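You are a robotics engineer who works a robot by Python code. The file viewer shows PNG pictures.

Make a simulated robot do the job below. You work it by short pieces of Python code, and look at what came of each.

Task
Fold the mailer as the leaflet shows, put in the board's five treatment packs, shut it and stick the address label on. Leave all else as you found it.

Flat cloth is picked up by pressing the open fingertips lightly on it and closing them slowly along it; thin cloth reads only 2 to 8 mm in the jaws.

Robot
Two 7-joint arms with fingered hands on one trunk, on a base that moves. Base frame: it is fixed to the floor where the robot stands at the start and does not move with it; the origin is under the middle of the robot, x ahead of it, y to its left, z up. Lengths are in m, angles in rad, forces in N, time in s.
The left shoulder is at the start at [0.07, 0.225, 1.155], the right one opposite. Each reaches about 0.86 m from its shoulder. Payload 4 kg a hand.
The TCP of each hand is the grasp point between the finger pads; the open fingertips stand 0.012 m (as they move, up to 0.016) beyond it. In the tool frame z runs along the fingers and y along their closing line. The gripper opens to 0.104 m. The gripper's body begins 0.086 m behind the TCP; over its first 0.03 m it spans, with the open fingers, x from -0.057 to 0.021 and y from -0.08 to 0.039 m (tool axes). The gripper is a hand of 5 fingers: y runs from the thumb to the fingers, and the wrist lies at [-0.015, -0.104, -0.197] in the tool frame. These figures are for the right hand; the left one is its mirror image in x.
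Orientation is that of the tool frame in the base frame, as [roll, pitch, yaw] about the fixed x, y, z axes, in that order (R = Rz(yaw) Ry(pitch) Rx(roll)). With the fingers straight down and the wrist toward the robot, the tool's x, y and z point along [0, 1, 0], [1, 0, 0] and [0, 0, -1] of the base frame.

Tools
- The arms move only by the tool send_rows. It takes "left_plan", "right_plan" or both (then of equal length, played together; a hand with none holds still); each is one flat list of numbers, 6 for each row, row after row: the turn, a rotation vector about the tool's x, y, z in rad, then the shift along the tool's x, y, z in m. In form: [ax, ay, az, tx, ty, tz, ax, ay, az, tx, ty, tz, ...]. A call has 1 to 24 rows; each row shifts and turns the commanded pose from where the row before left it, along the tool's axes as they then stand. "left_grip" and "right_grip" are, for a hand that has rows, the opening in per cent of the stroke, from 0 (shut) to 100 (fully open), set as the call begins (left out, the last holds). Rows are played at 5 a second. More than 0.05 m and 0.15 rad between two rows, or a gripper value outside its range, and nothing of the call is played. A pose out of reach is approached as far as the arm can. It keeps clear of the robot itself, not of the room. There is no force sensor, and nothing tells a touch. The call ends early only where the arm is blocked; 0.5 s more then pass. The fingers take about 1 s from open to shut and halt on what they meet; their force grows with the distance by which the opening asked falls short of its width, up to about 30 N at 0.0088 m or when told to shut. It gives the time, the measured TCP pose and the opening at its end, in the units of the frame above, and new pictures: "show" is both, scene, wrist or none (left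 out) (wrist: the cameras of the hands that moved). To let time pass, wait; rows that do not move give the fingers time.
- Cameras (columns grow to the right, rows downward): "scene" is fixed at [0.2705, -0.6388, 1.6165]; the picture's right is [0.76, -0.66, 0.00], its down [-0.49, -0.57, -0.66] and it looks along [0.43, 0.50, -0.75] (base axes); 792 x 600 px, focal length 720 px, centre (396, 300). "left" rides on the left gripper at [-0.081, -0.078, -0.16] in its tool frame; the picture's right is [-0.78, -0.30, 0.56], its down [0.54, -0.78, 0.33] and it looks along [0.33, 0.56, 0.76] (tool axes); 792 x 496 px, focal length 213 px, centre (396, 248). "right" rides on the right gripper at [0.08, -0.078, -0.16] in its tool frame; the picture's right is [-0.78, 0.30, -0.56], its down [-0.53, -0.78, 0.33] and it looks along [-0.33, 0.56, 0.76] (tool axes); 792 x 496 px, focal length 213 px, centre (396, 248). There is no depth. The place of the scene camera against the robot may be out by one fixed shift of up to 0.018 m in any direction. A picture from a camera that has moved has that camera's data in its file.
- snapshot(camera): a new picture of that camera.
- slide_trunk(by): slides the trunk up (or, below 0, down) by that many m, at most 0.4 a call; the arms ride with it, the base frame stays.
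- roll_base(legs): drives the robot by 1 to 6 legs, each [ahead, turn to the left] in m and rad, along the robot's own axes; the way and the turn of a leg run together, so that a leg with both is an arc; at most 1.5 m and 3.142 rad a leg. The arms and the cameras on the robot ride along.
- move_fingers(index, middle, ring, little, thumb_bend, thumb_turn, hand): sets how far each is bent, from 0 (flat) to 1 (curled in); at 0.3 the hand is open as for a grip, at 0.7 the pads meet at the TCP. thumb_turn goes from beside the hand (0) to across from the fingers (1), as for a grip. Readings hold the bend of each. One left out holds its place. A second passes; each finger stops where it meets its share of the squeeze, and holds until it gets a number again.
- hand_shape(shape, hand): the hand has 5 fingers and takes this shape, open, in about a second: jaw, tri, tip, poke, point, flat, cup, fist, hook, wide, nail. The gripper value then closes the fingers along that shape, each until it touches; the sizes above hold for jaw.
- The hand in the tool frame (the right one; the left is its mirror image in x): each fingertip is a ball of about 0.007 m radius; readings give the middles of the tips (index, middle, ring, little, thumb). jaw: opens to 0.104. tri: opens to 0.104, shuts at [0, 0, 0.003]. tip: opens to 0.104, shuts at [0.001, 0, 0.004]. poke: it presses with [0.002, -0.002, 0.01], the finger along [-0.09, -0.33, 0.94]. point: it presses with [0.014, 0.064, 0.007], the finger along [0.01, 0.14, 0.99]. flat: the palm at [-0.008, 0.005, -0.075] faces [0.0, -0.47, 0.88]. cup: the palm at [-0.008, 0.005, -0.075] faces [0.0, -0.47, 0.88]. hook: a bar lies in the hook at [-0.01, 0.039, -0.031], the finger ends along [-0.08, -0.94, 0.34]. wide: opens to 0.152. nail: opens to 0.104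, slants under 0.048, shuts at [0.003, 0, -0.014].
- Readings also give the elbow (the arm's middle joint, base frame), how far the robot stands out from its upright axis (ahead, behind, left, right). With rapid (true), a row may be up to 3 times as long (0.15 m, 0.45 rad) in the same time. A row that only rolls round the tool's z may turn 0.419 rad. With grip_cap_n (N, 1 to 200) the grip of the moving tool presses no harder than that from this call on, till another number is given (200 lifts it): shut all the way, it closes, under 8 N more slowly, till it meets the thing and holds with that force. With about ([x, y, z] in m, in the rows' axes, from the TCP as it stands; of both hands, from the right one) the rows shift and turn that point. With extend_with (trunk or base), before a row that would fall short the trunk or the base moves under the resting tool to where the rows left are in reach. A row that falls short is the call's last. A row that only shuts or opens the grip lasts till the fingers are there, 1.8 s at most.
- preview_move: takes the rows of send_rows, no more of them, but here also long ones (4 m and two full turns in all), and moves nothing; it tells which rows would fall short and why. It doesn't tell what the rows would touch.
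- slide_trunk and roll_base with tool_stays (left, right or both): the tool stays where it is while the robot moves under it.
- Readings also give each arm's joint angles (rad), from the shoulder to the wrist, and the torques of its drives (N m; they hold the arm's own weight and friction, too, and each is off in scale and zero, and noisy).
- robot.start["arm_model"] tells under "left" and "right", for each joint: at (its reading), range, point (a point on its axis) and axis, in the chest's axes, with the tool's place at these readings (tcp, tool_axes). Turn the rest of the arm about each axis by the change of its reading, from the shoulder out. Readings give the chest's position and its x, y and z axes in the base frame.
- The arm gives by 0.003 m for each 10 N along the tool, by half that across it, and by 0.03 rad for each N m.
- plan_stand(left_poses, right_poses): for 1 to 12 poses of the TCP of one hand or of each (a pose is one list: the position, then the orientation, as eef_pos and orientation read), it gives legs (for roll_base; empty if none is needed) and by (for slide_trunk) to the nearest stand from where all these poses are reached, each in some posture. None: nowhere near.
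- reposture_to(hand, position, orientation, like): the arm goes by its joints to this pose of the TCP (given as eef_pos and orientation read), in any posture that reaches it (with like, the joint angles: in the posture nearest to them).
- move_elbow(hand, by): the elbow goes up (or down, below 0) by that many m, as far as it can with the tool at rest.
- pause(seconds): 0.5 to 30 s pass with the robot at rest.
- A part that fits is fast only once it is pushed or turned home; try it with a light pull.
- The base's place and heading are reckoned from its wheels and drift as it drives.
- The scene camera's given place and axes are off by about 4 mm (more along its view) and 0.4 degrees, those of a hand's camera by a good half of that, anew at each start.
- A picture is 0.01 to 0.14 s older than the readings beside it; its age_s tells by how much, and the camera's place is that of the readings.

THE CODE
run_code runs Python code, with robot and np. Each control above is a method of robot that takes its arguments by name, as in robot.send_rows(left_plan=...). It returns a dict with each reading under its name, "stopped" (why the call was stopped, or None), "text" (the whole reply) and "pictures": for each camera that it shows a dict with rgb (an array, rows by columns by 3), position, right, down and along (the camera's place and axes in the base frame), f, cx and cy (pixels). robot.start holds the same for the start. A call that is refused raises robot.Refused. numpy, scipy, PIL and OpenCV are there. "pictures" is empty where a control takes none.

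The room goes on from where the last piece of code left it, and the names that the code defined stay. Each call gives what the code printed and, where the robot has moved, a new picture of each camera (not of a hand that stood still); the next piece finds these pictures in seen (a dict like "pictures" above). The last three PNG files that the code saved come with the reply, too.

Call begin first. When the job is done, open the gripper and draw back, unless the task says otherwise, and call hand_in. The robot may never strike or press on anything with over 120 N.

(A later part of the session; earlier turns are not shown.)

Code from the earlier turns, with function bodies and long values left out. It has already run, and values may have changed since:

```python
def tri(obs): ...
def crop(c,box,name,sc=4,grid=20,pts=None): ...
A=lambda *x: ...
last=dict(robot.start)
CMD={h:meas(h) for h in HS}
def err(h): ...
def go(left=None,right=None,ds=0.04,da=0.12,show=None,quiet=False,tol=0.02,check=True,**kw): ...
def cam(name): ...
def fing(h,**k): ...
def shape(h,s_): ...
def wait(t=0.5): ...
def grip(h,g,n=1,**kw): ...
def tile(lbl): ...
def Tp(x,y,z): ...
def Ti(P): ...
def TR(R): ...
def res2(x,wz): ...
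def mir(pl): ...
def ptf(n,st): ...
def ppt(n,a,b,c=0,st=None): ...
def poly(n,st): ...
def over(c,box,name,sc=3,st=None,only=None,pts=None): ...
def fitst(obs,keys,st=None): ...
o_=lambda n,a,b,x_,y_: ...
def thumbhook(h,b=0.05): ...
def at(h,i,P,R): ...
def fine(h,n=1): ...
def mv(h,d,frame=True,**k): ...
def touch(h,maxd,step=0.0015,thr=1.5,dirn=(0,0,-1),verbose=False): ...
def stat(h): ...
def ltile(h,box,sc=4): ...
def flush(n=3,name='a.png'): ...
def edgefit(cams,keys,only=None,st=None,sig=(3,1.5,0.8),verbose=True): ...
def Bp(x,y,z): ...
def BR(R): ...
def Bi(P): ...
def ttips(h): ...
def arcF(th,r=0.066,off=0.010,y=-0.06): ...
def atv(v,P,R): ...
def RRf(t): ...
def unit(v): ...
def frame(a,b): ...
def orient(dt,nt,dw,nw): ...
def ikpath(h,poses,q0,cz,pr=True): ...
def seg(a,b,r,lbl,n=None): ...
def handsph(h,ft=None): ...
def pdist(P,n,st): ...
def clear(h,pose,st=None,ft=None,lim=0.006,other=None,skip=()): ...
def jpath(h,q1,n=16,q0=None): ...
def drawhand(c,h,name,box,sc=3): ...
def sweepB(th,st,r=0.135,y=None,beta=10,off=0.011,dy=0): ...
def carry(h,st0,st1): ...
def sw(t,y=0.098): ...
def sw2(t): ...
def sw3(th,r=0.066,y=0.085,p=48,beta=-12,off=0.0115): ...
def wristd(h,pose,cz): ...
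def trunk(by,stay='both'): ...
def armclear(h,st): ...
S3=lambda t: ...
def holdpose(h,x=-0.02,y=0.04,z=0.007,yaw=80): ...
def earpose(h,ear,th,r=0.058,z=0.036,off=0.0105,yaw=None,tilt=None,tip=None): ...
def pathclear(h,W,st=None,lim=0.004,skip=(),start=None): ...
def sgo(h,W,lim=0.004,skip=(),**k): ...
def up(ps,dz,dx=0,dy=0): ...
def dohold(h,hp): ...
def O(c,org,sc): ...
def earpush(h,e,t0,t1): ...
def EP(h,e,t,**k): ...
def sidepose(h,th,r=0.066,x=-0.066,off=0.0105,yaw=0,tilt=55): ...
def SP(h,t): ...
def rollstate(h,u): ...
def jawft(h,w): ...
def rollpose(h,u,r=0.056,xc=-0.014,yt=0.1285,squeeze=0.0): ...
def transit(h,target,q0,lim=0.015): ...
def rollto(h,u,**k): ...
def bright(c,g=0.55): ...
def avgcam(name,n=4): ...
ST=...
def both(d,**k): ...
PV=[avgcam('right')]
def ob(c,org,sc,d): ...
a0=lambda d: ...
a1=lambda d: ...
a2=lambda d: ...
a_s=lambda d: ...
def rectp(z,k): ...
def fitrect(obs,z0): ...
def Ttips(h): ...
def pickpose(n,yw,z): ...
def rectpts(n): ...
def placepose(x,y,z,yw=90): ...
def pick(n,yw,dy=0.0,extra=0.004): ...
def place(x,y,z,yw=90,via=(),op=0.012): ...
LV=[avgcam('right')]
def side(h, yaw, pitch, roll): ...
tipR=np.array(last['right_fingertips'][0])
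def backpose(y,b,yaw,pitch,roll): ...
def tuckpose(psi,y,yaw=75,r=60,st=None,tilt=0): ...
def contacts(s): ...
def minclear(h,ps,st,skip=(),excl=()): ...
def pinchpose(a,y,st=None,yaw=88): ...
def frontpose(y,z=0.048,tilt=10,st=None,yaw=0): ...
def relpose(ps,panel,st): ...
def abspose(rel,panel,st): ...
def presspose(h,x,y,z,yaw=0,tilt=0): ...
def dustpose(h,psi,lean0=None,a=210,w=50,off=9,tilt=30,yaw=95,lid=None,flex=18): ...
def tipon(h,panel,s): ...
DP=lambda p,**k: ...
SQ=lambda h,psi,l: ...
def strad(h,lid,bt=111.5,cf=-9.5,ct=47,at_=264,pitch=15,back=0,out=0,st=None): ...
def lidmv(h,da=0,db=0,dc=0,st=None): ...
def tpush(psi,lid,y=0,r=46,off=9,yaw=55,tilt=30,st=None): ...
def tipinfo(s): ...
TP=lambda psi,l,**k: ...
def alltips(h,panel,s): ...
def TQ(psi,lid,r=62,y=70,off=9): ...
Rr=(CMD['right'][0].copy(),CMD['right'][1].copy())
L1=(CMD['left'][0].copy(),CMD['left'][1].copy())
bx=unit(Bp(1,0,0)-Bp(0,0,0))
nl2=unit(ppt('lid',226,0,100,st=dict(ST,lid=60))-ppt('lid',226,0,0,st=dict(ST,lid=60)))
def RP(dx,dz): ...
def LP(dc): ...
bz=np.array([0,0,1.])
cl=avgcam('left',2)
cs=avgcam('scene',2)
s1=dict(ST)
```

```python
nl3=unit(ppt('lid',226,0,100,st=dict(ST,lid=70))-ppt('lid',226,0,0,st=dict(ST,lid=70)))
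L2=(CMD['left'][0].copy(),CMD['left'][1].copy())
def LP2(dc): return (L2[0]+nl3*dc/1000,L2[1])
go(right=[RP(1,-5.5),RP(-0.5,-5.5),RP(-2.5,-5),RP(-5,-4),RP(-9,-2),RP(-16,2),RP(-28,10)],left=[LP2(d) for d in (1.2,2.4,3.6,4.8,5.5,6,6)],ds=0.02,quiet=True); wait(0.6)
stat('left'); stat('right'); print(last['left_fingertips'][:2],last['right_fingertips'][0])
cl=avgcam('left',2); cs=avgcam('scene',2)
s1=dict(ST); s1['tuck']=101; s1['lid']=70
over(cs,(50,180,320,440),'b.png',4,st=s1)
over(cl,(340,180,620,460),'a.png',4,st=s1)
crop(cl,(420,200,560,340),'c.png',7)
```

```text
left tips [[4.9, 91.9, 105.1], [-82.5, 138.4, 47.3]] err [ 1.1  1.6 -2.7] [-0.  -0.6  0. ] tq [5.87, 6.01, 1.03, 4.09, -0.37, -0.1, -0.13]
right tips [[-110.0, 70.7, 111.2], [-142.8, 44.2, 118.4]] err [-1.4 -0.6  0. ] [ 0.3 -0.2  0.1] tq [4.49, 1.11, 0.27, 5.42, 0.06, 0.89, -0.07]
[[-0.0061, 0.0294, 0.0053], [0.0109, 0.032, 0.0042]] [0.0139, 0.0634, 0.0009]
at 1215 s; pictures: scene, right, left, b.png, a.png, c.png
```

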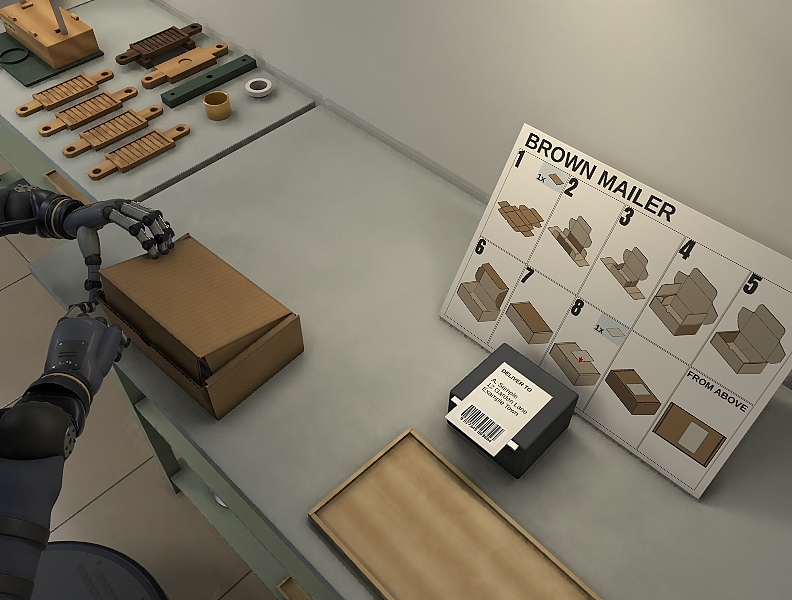

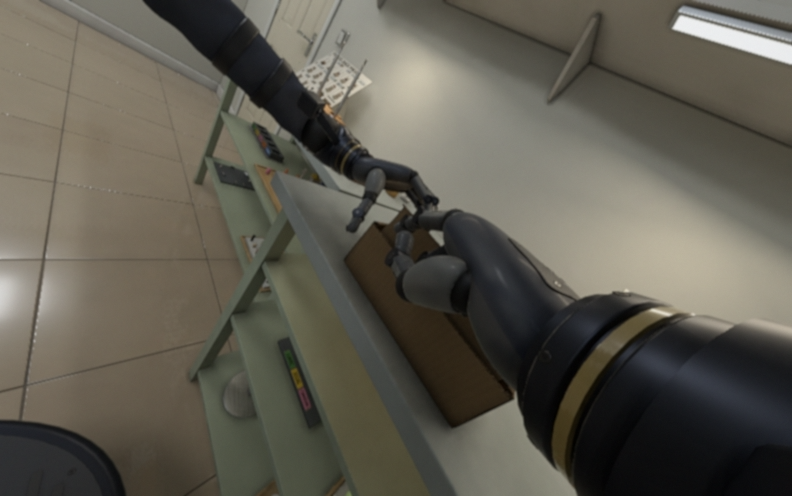

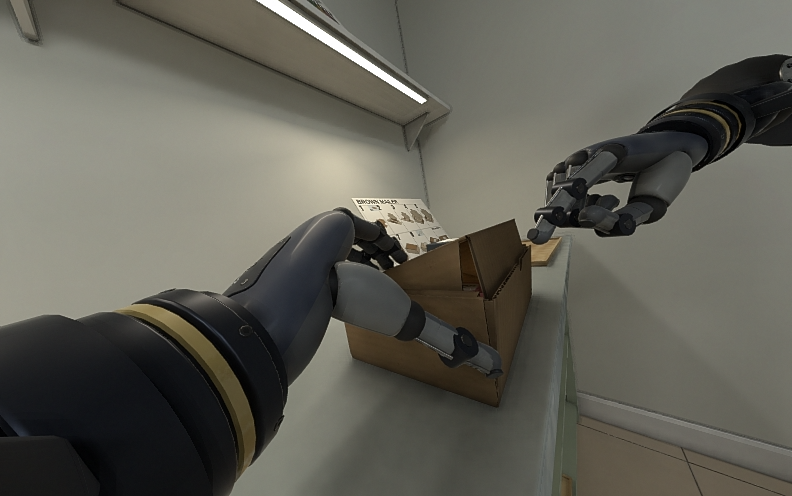

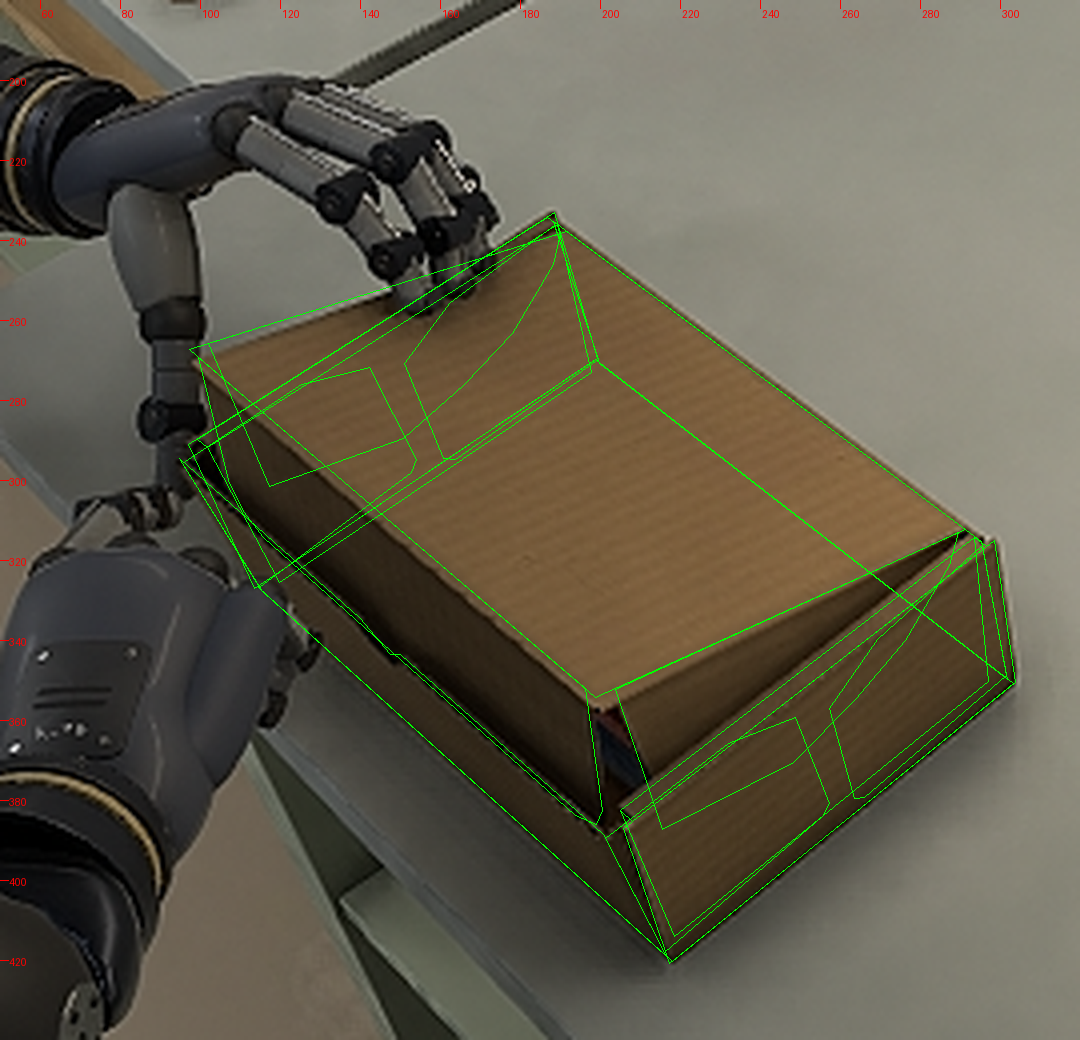

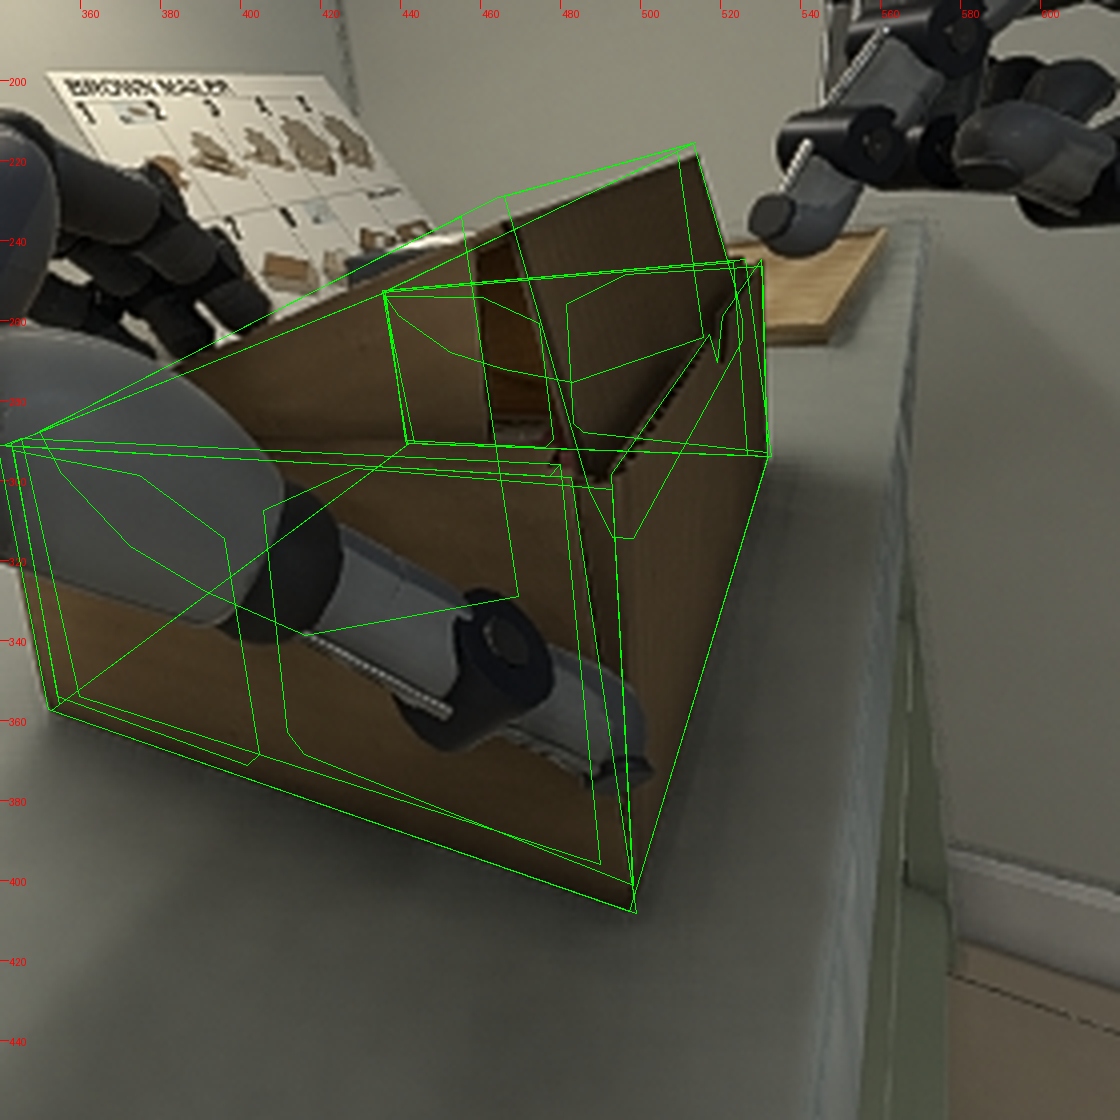

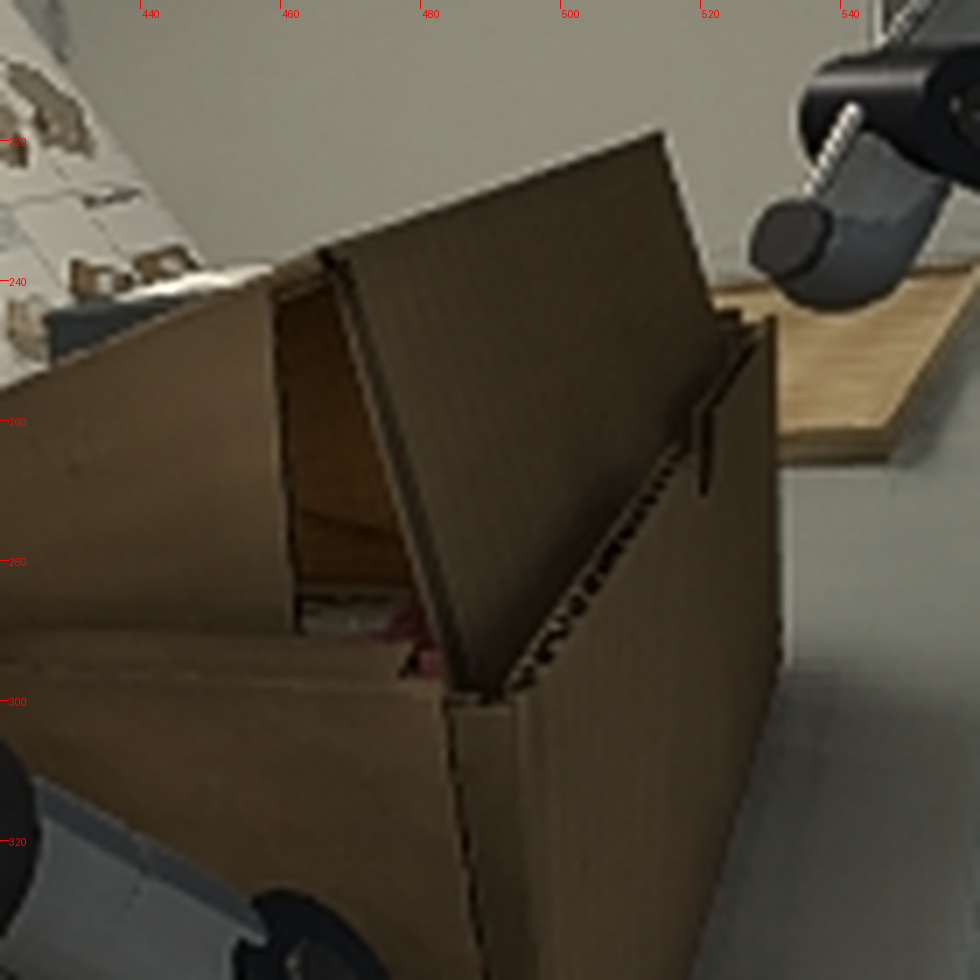

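```python
ST.update(lid=72,tuck=101)
Rp_=CMD['right'][1].copy()
def FP(x,y,z): return atv(tipR,Bp(x/1000,y/1000,z/1000),Rp_)
W=[FP(-110,70,150),FP(-56,0,150),FP(-56,0,132)]
print([round(wristd('right',w,last['chest position'][2]),3) for w in W+[FP(-60,0,88)]])
print(clear('right',FP(-60,0,90),st=dict(ST,lid=88.5,tuck=92),lim=0.012))
sgo('right',W); wait(0.5); stat('right')
for x,z in [(-57,122),(-58,112),(-59,104),(-60,98)]:
    go(right=FP(x,0,z),ds=0.005,quiet=True); wait(0.5); stat('right'); print(last['right_fingertips'][0])
cl=avgcam('left',2); cs=avgcam('scene',2)
crop(cs,(50,180,320,440),'b.png',4)
crop(cl,(340,180,620,460),'a.png',4)
```

```text
[np.float64(0.302), np.float64(0.334), np.float64(0.346), np.float64(0.376)]
{'middle/F': 7, 'ring/F': 7, 'little/F': 11, 'index/lid': 9, 'index_tip/lid': 3, 'middle/lid': 10, 'ring/lid': 9, 'little/lid': 11, 'middle/tuck': 11, 'ring/tuck': 10}
right tips [[-56.9, 1.0, 129.7], [-89.7, -25.5, 136.9]] err [-1.   0.8 -2.3] [ 0.3 -0.2  0.1] tq [6.45, 2.94, 2.5, 4.83, 0.0, 0.83, -0.05]
right tips [[-59.9, 1.1, 122.5], [-92.2, -25.8, 128.9]] err [-2.5  0.4 -0.3] [ 0.2 -0.   0. ] tq [6.34, 4.07, 2.26, 4.84, 0.13, 0.82, -0.12]
[0.0146, 0.0638, 0.0]
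right tips [[-58.7, 0.6, 111.6], [-91.0, -26.3, 117.9]] err [-0.3  0.  -1.3] [ 0.3 -0.1  0.1] tq [6.12, 3.72, 2.33, 4.22, -0.02, 0.55, -0.08]
[0.0146, 0.0638, 0.0]
right tips [[-61.5, -0.1, 103.6], [-93.7, -24.8, 111.1]] err [-2.   1.5 -0.1] [ 0.3 -0.1 -0. ] tq [5.64, 3.58, 1.7, 4.09, -0.04, 0.34, -0.14]
[0.0131, 0.0618, 0.0002]
right tips [[-63.3, -0.9, 97.7], [-94.5, -26.1, 105.1]] err [-1.8  0.2 -0.1] [ 0.3 -0.1 -0. ] tq [6.2, 3.83, 2.01, 4.04, -0.1, 0.42, -0.1]
[0.0142, 0.0615, -0.0001]
at 1223 s; pictures: scene, right, b.png, a.png
```

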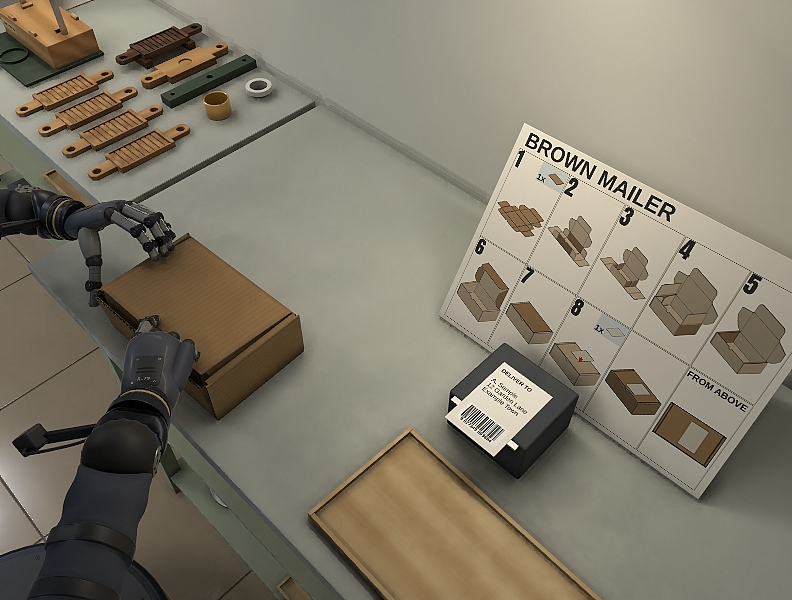

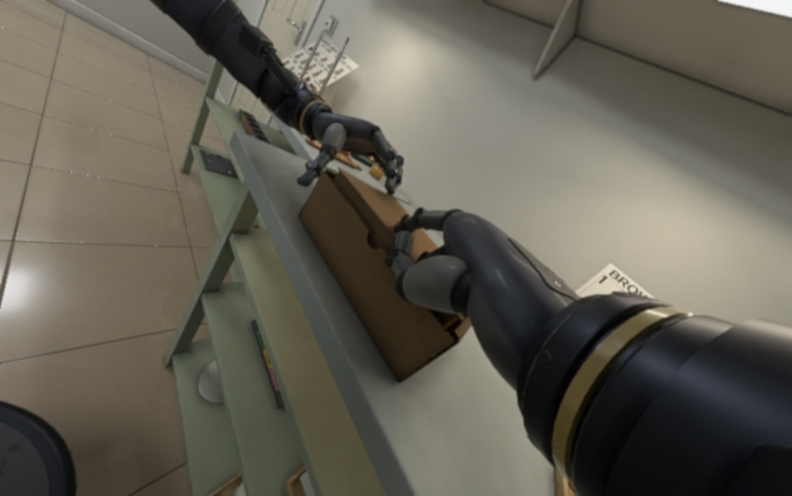

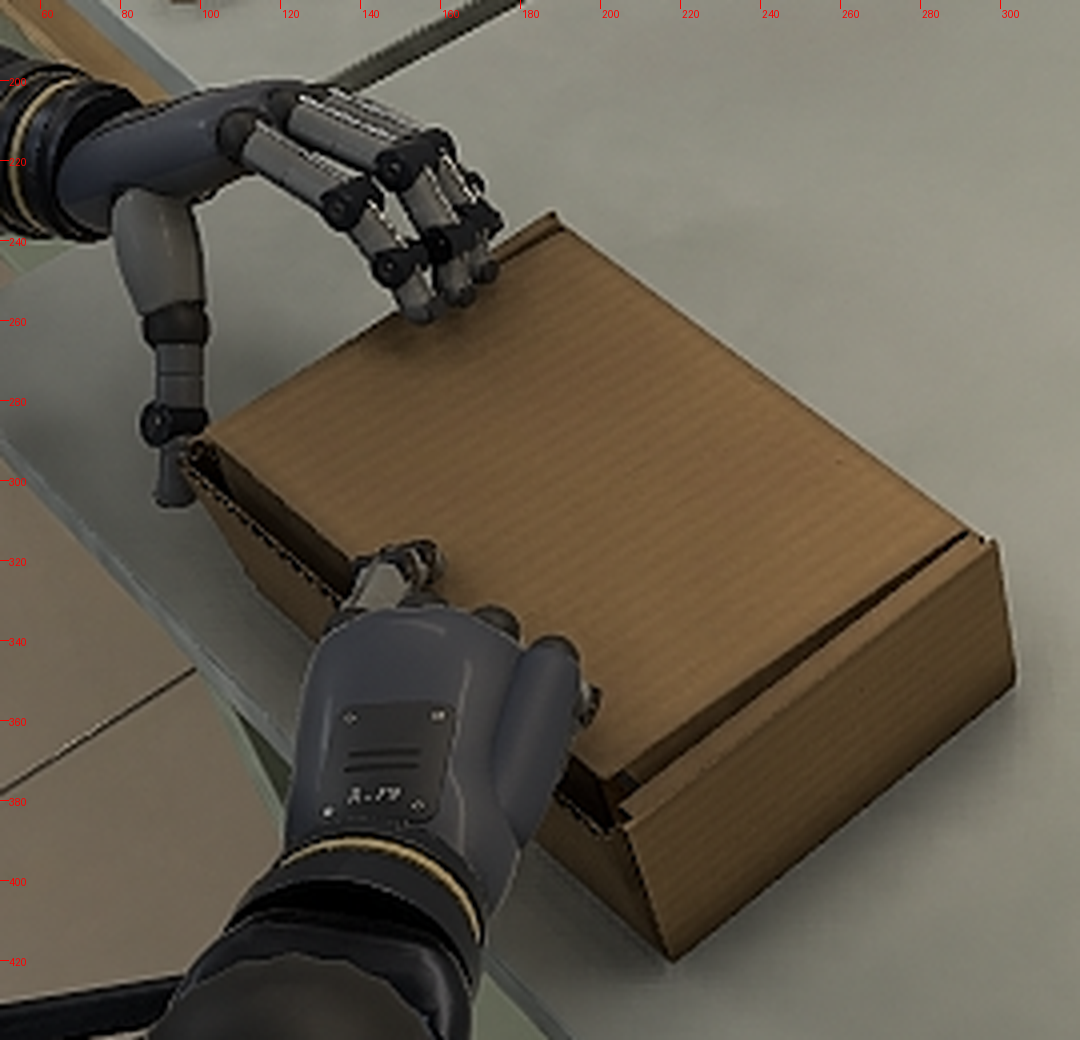

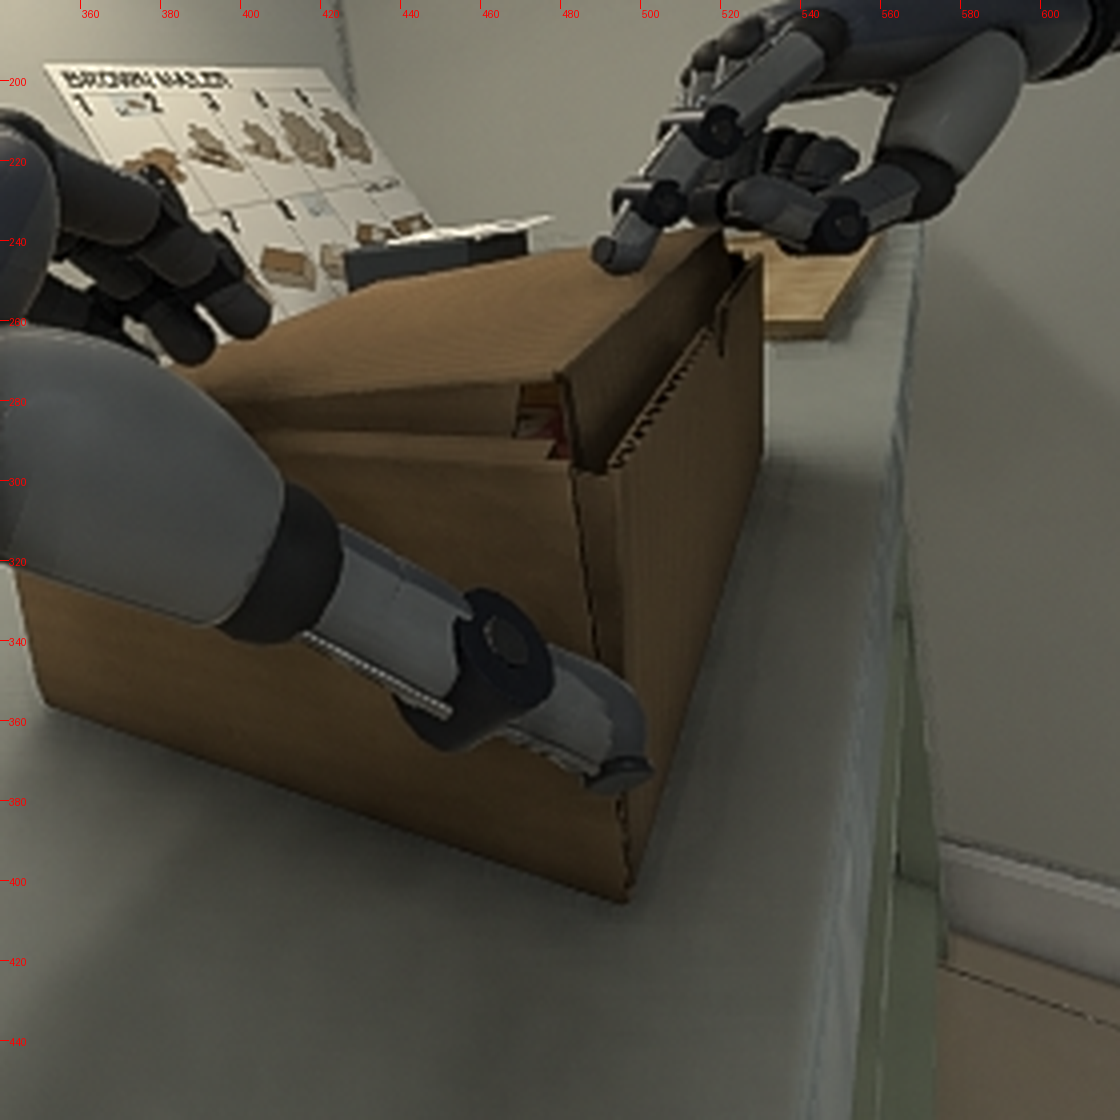

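```python
for z in [94,91,88,86,84,82]:
    go(right=FP(-60,0,z),ds=0.005,quiet=True); wait(0.5); stat('right'); print(last['right_fingertips'][0])
    if err('right')[0][2]*(1 if abs(err('right')[0][2])>0.1 else 1000)>2.0: break
cl=avgcam('left',2); cs=avgcam('scene',2)
crop(cs,(50,180,320,440),'b.png',4)
crop(cl,(340,180,620,460),'a.png',4)
```

```text
right tips [[-61.8, 0.6, 91.8], [-94.0, -25.6, 99.9]] err [-1.3  0.7 -1.3] [ 0.3 -0.1 -0. ] tq [5.48, 4.22, 1.67, 4.36, 0.09, 0.61, -0.12]
[0.0142, 0.0624, 0.0013]
right tips [[-62.7, -0.3, 89.5], [-94.5, -25.9, 97.2]] err [-1.7  0.4 -1. ] [ 0.3 -0.1  0.1] tq [6.54, 3.29, 2.36, 4.46, -0.01, 0.61, -0.1]
[0.0139, 0.062, 0.0005]
right tips [[-61.5, 0.0, 88.2], [-94.3, -25.9, 95.2]] err [-1.5  0.4  0. ] [ 0.3 -0.1  0.1] tq [5.78, 3.27, 2.07, 4.28, -0.03, 0.48, -0.1]
[0.0135, 0.0632, 0.0004]
at 1226 s; pictures: scene, right, b.png, a.png
```

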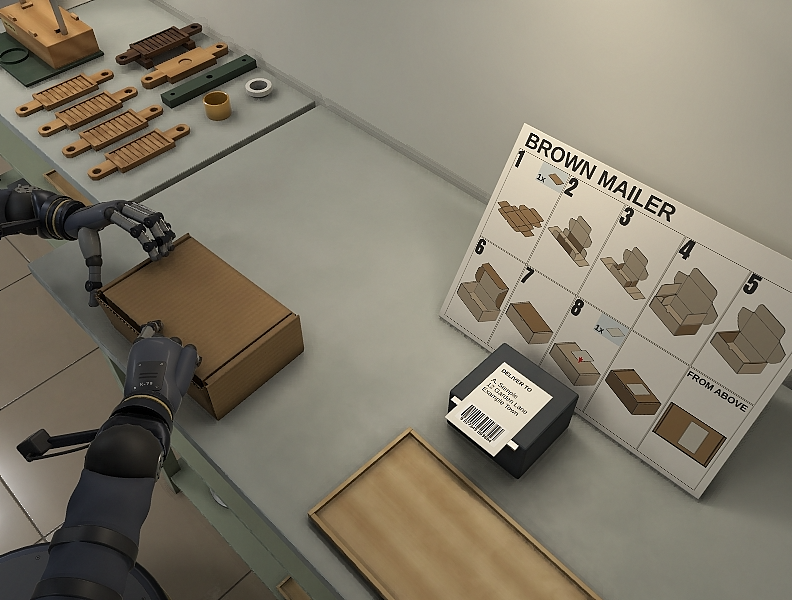

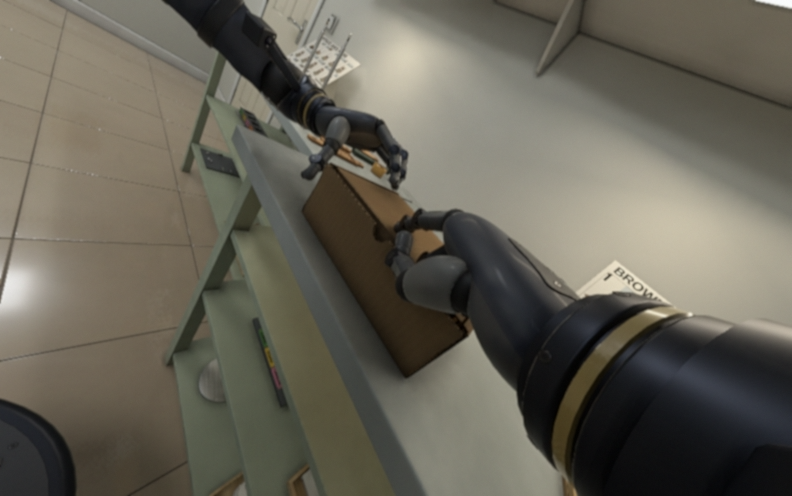

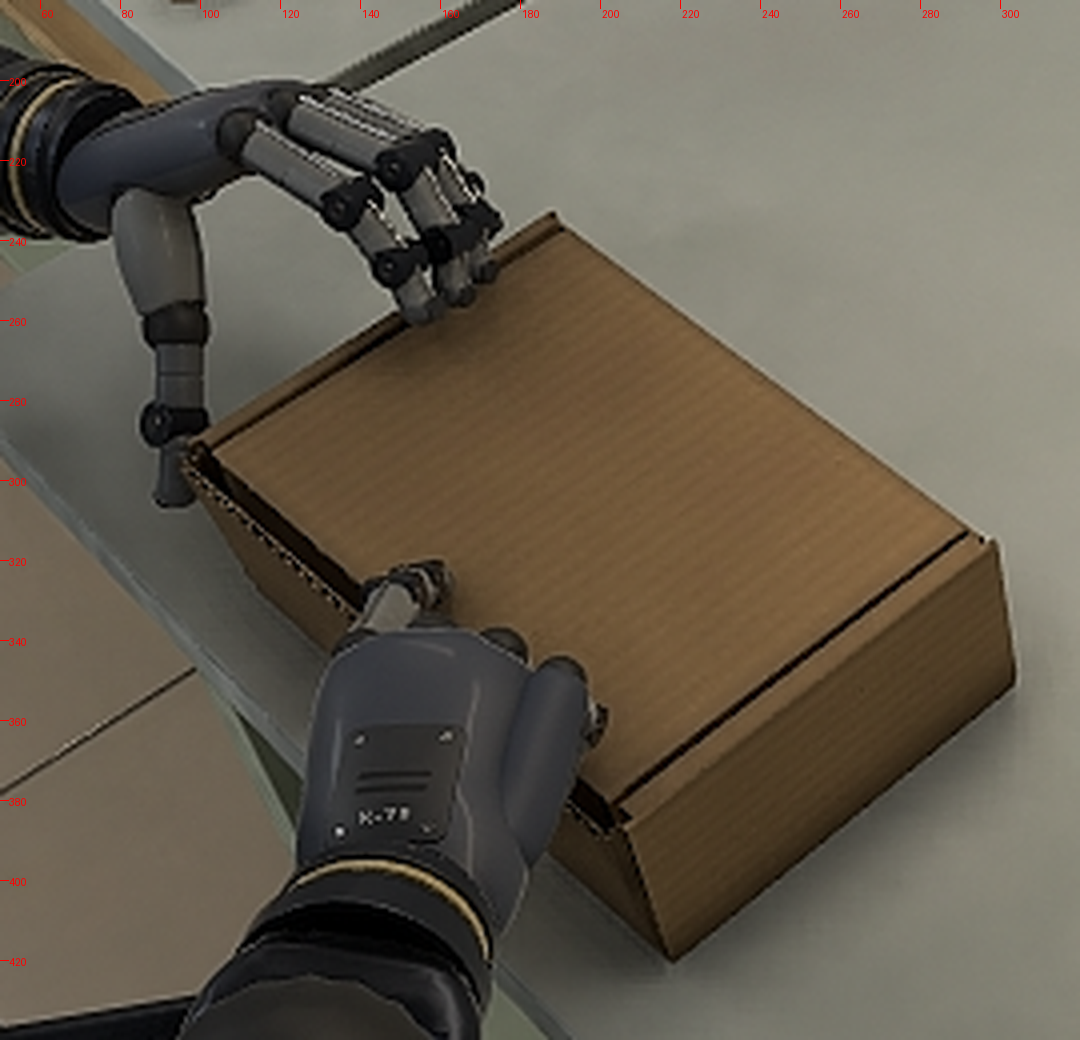

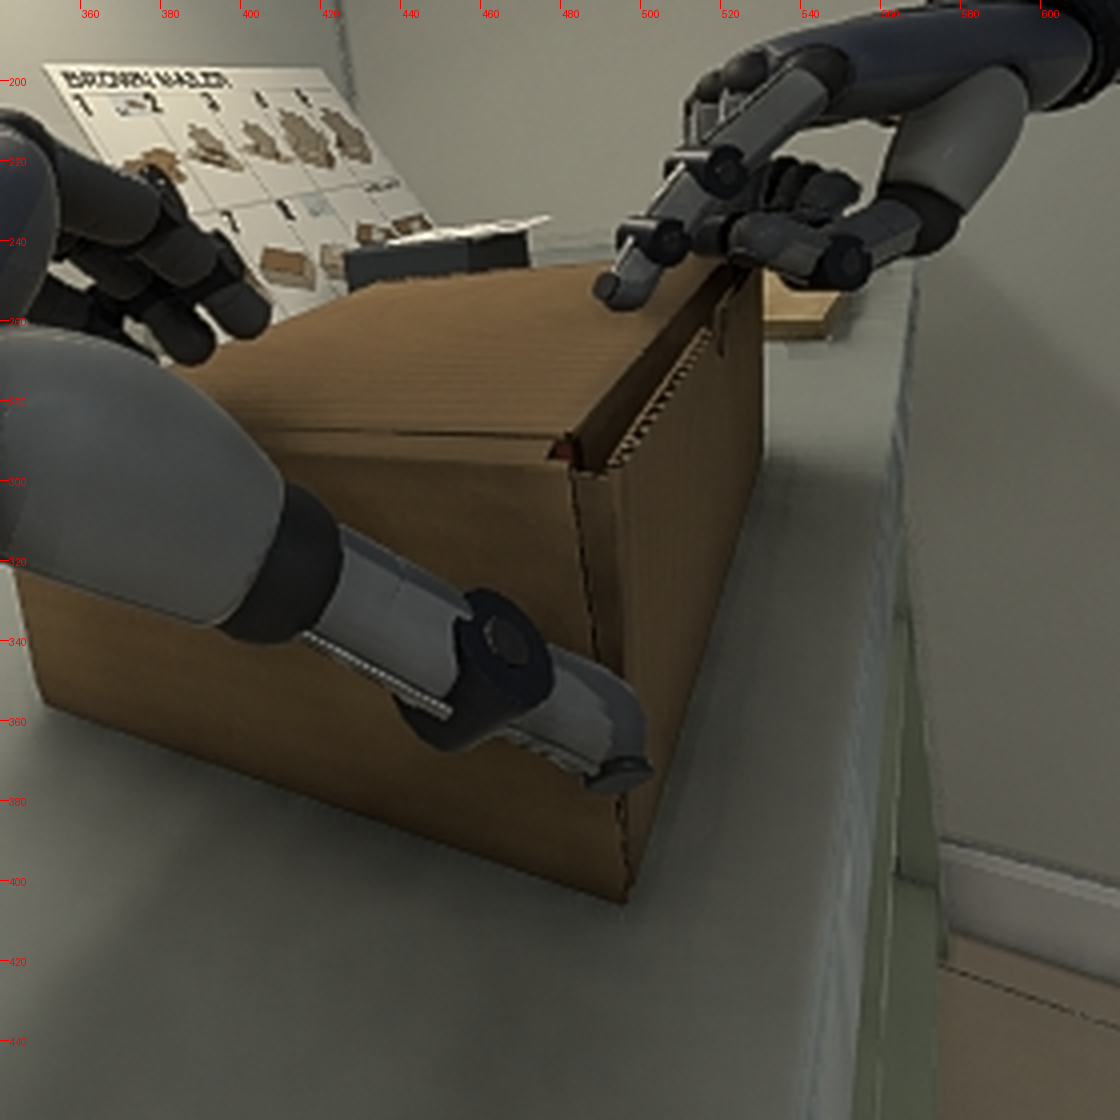

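```python
print(err('right'))
for z in [86,84,82]:
    go(right=FP(-60,0,z),ds=0.005,quiet=True); wait(0.5); stat('right'); print(last['right_fingertips'][0])
    if last['right_joint torques'][3]<3.0: break
wait(3)
cl0=avgcam('left',2)
crop(cl0,(400,220,560,340),'c.png',6)
go(right=[FP(-60,0,88),FP(-60,0,94),FP(-60,0,105),FP(-65,0,135)],ds=0.01,quiet=True); wait(3)
cl=avgcam('left',2); cs=avgcam('scene',2)
crop(cs,(50,180,320,440),'b.png',4)
crop(cl,(400,220,560,340),'a.png',6)
```

```text
(array([-1.5766,  0.2809,  0.0036]), array([ 0.2609, -0.1307,  0.073 ]))
right tips [[-61.4, -0.2, 86.6], [-93.4, -26.1, 92.9]] err [-0.7  0.2 -0.3] [ 0.3 -0.1  0.1] tq [5.49, 3.43, 2.06, 4.13, -0.07, 0.42, -0.09]
[0.0141, 0.063, -0.0005]
right tips [[-62.7, -0.5, 82.2], [-94.0, -26.2, 89.5]] err [-1.3  0.2 -1.7] [ 0.3 -0.1  0.1] tq [6.05, 3.39, 2.07, 4.37, -0.02, 0.54, -0.09]
[0.0144, 0.0619, 0.0]
right tips [[-62.7, -0.9, 82.2], [-94.5, -27.0, 89.3]] err [-1.7 -0.7  0.1] [ 0.3 -0.1  0.1] tq [5.95, 3.52, 2.13, 4.0, -0.06, 0.43, -0.08]
[0.0143, 0.0626, 0.0002]
at 1237 s; pictures: scene, right, c.png, b.png, a.png
```

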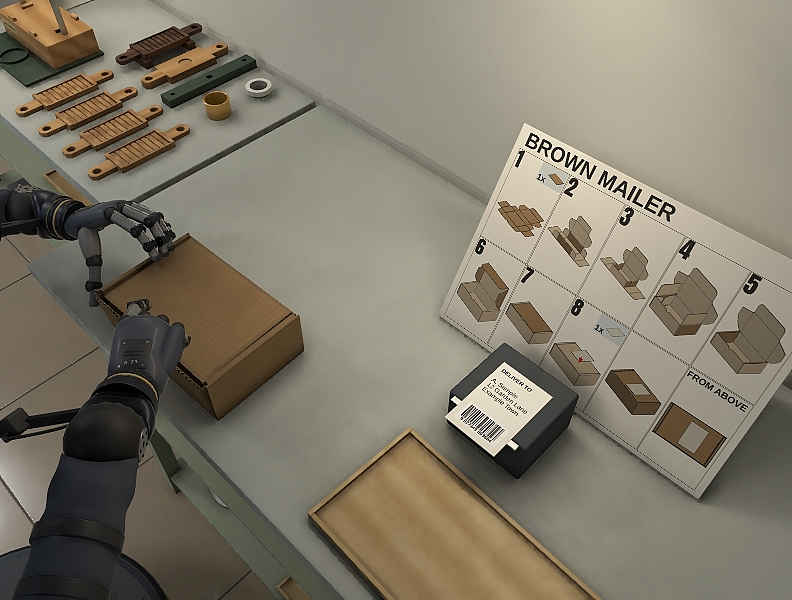

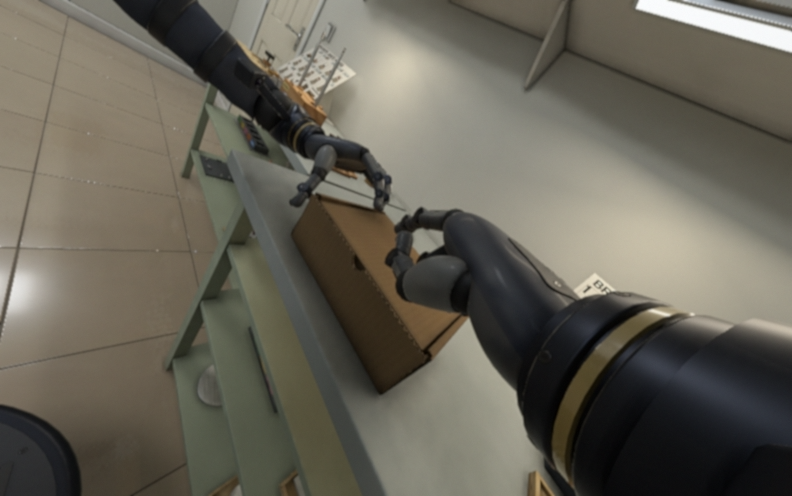

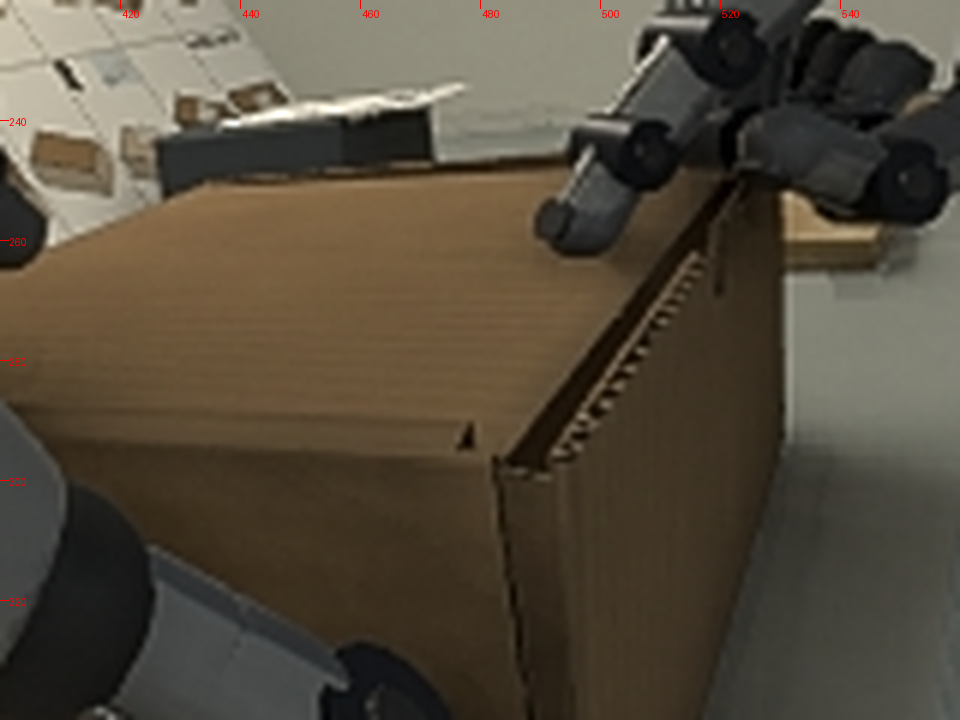

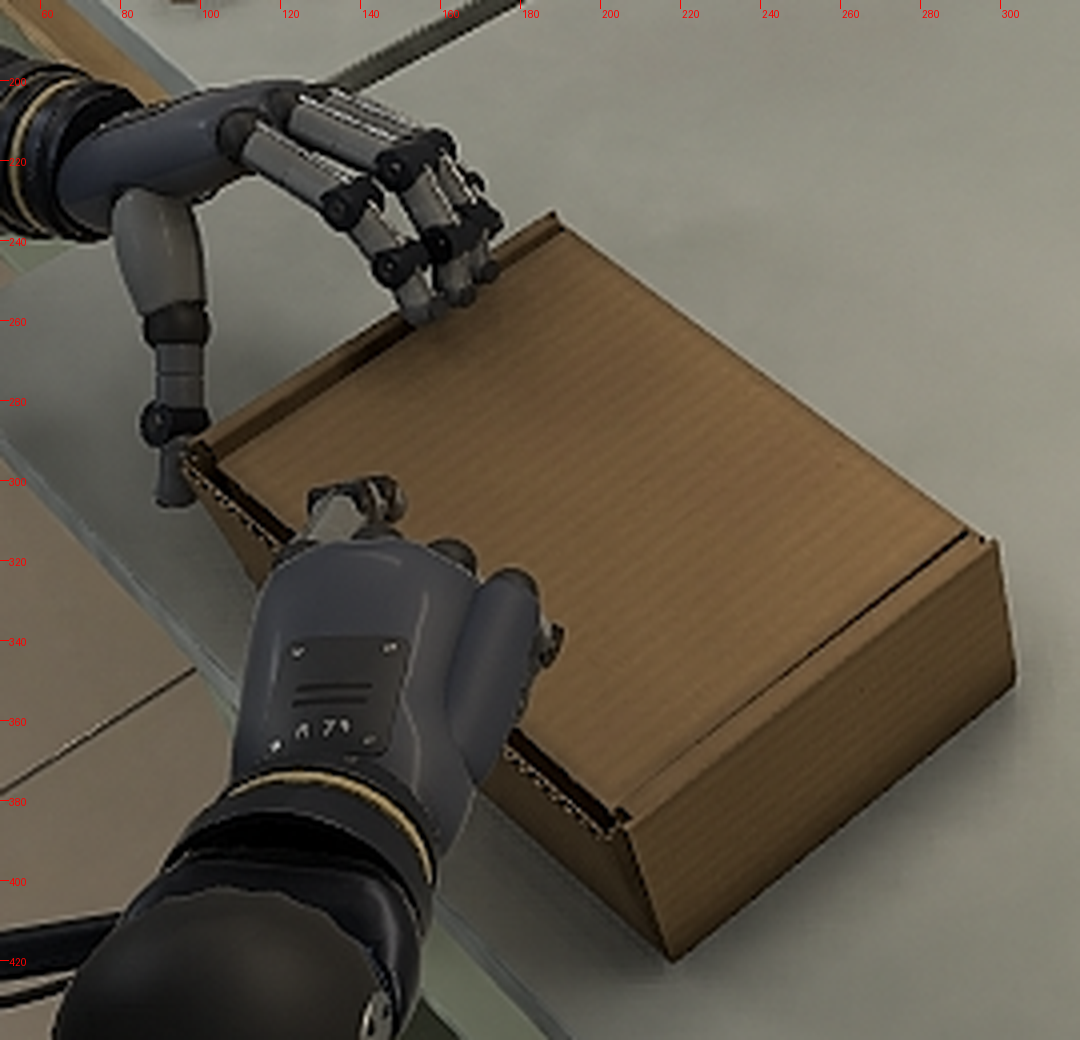

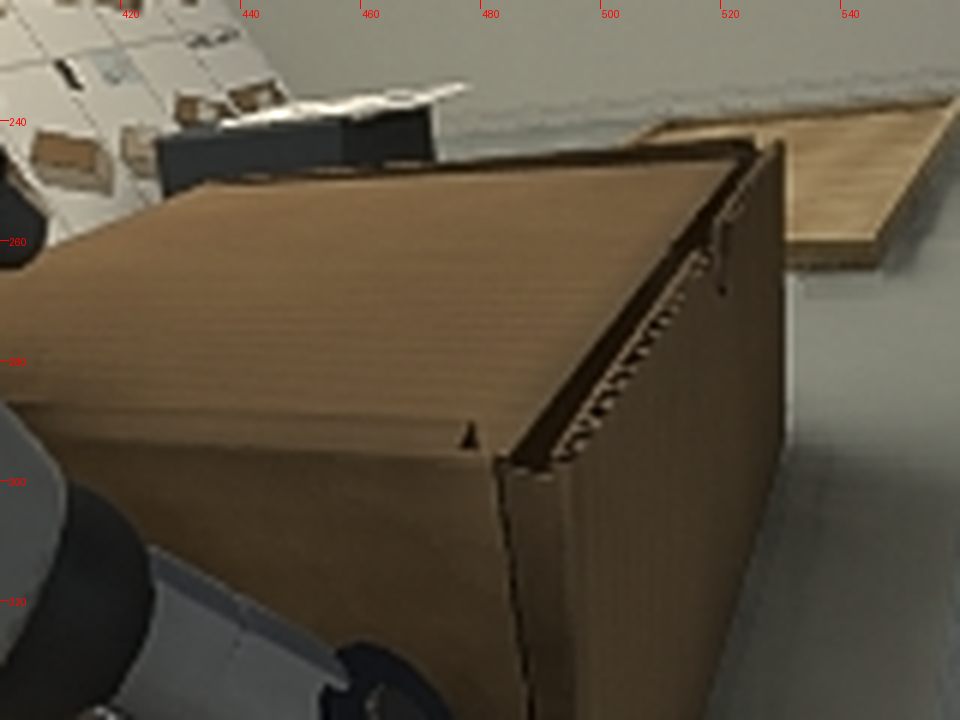

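```python
ST.update(lid=89.5,tuck=88)
go(left=[up(CMD['left'],0.03,0,0.012),up(CMD['left'],0.14,0,0.02)],ds=0.02,quiet=True); wait(0.5)
stat('left')
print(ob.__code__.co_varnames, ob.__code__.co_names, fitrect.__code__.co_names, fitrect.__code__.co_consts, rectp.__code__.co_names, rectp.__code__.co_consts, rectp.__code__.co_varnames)
cs=avgcam('scene',4)
crop(cs,(430,325,600,495),'a.png',6)
print(type(PV),len(PV),len(LV))
for k,(u,v),(u2,v2) in [('NL',(445,417),(612,243)),('NR',(493.5,456.5),(802,384)),('FR',(553,397),(902,214)),('FL',(504.5,362),(753,89))]:
    r=tri([(cs,u,v),(PV[0],160+u2/4,100+v2/4)])
    print(k,r)
```

```text
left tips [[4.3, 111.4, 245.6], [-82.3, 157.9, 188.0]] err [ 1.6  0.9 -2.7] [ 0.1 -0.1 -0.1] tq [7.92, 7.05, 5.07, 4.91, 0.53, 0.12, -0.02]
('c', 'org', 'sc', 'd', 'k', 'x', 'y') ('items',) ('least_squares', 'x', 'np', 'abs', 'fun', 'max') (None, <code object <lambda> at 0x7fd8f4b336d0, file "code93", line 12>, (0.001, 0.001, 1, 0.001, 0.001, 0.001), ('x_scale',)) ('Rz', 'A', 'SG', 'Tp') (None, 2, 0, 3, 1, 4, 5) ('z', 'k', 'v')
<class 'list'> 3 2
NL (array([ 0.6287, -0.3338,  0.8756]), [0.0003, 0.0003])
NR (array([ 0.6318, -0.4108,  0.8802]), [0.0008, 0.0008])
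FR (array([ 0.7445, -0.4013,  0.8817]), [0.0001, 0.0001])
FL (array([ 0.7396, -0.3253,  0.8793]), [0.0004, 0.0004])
at 1240 s; pictures: scene, left, a.png
```

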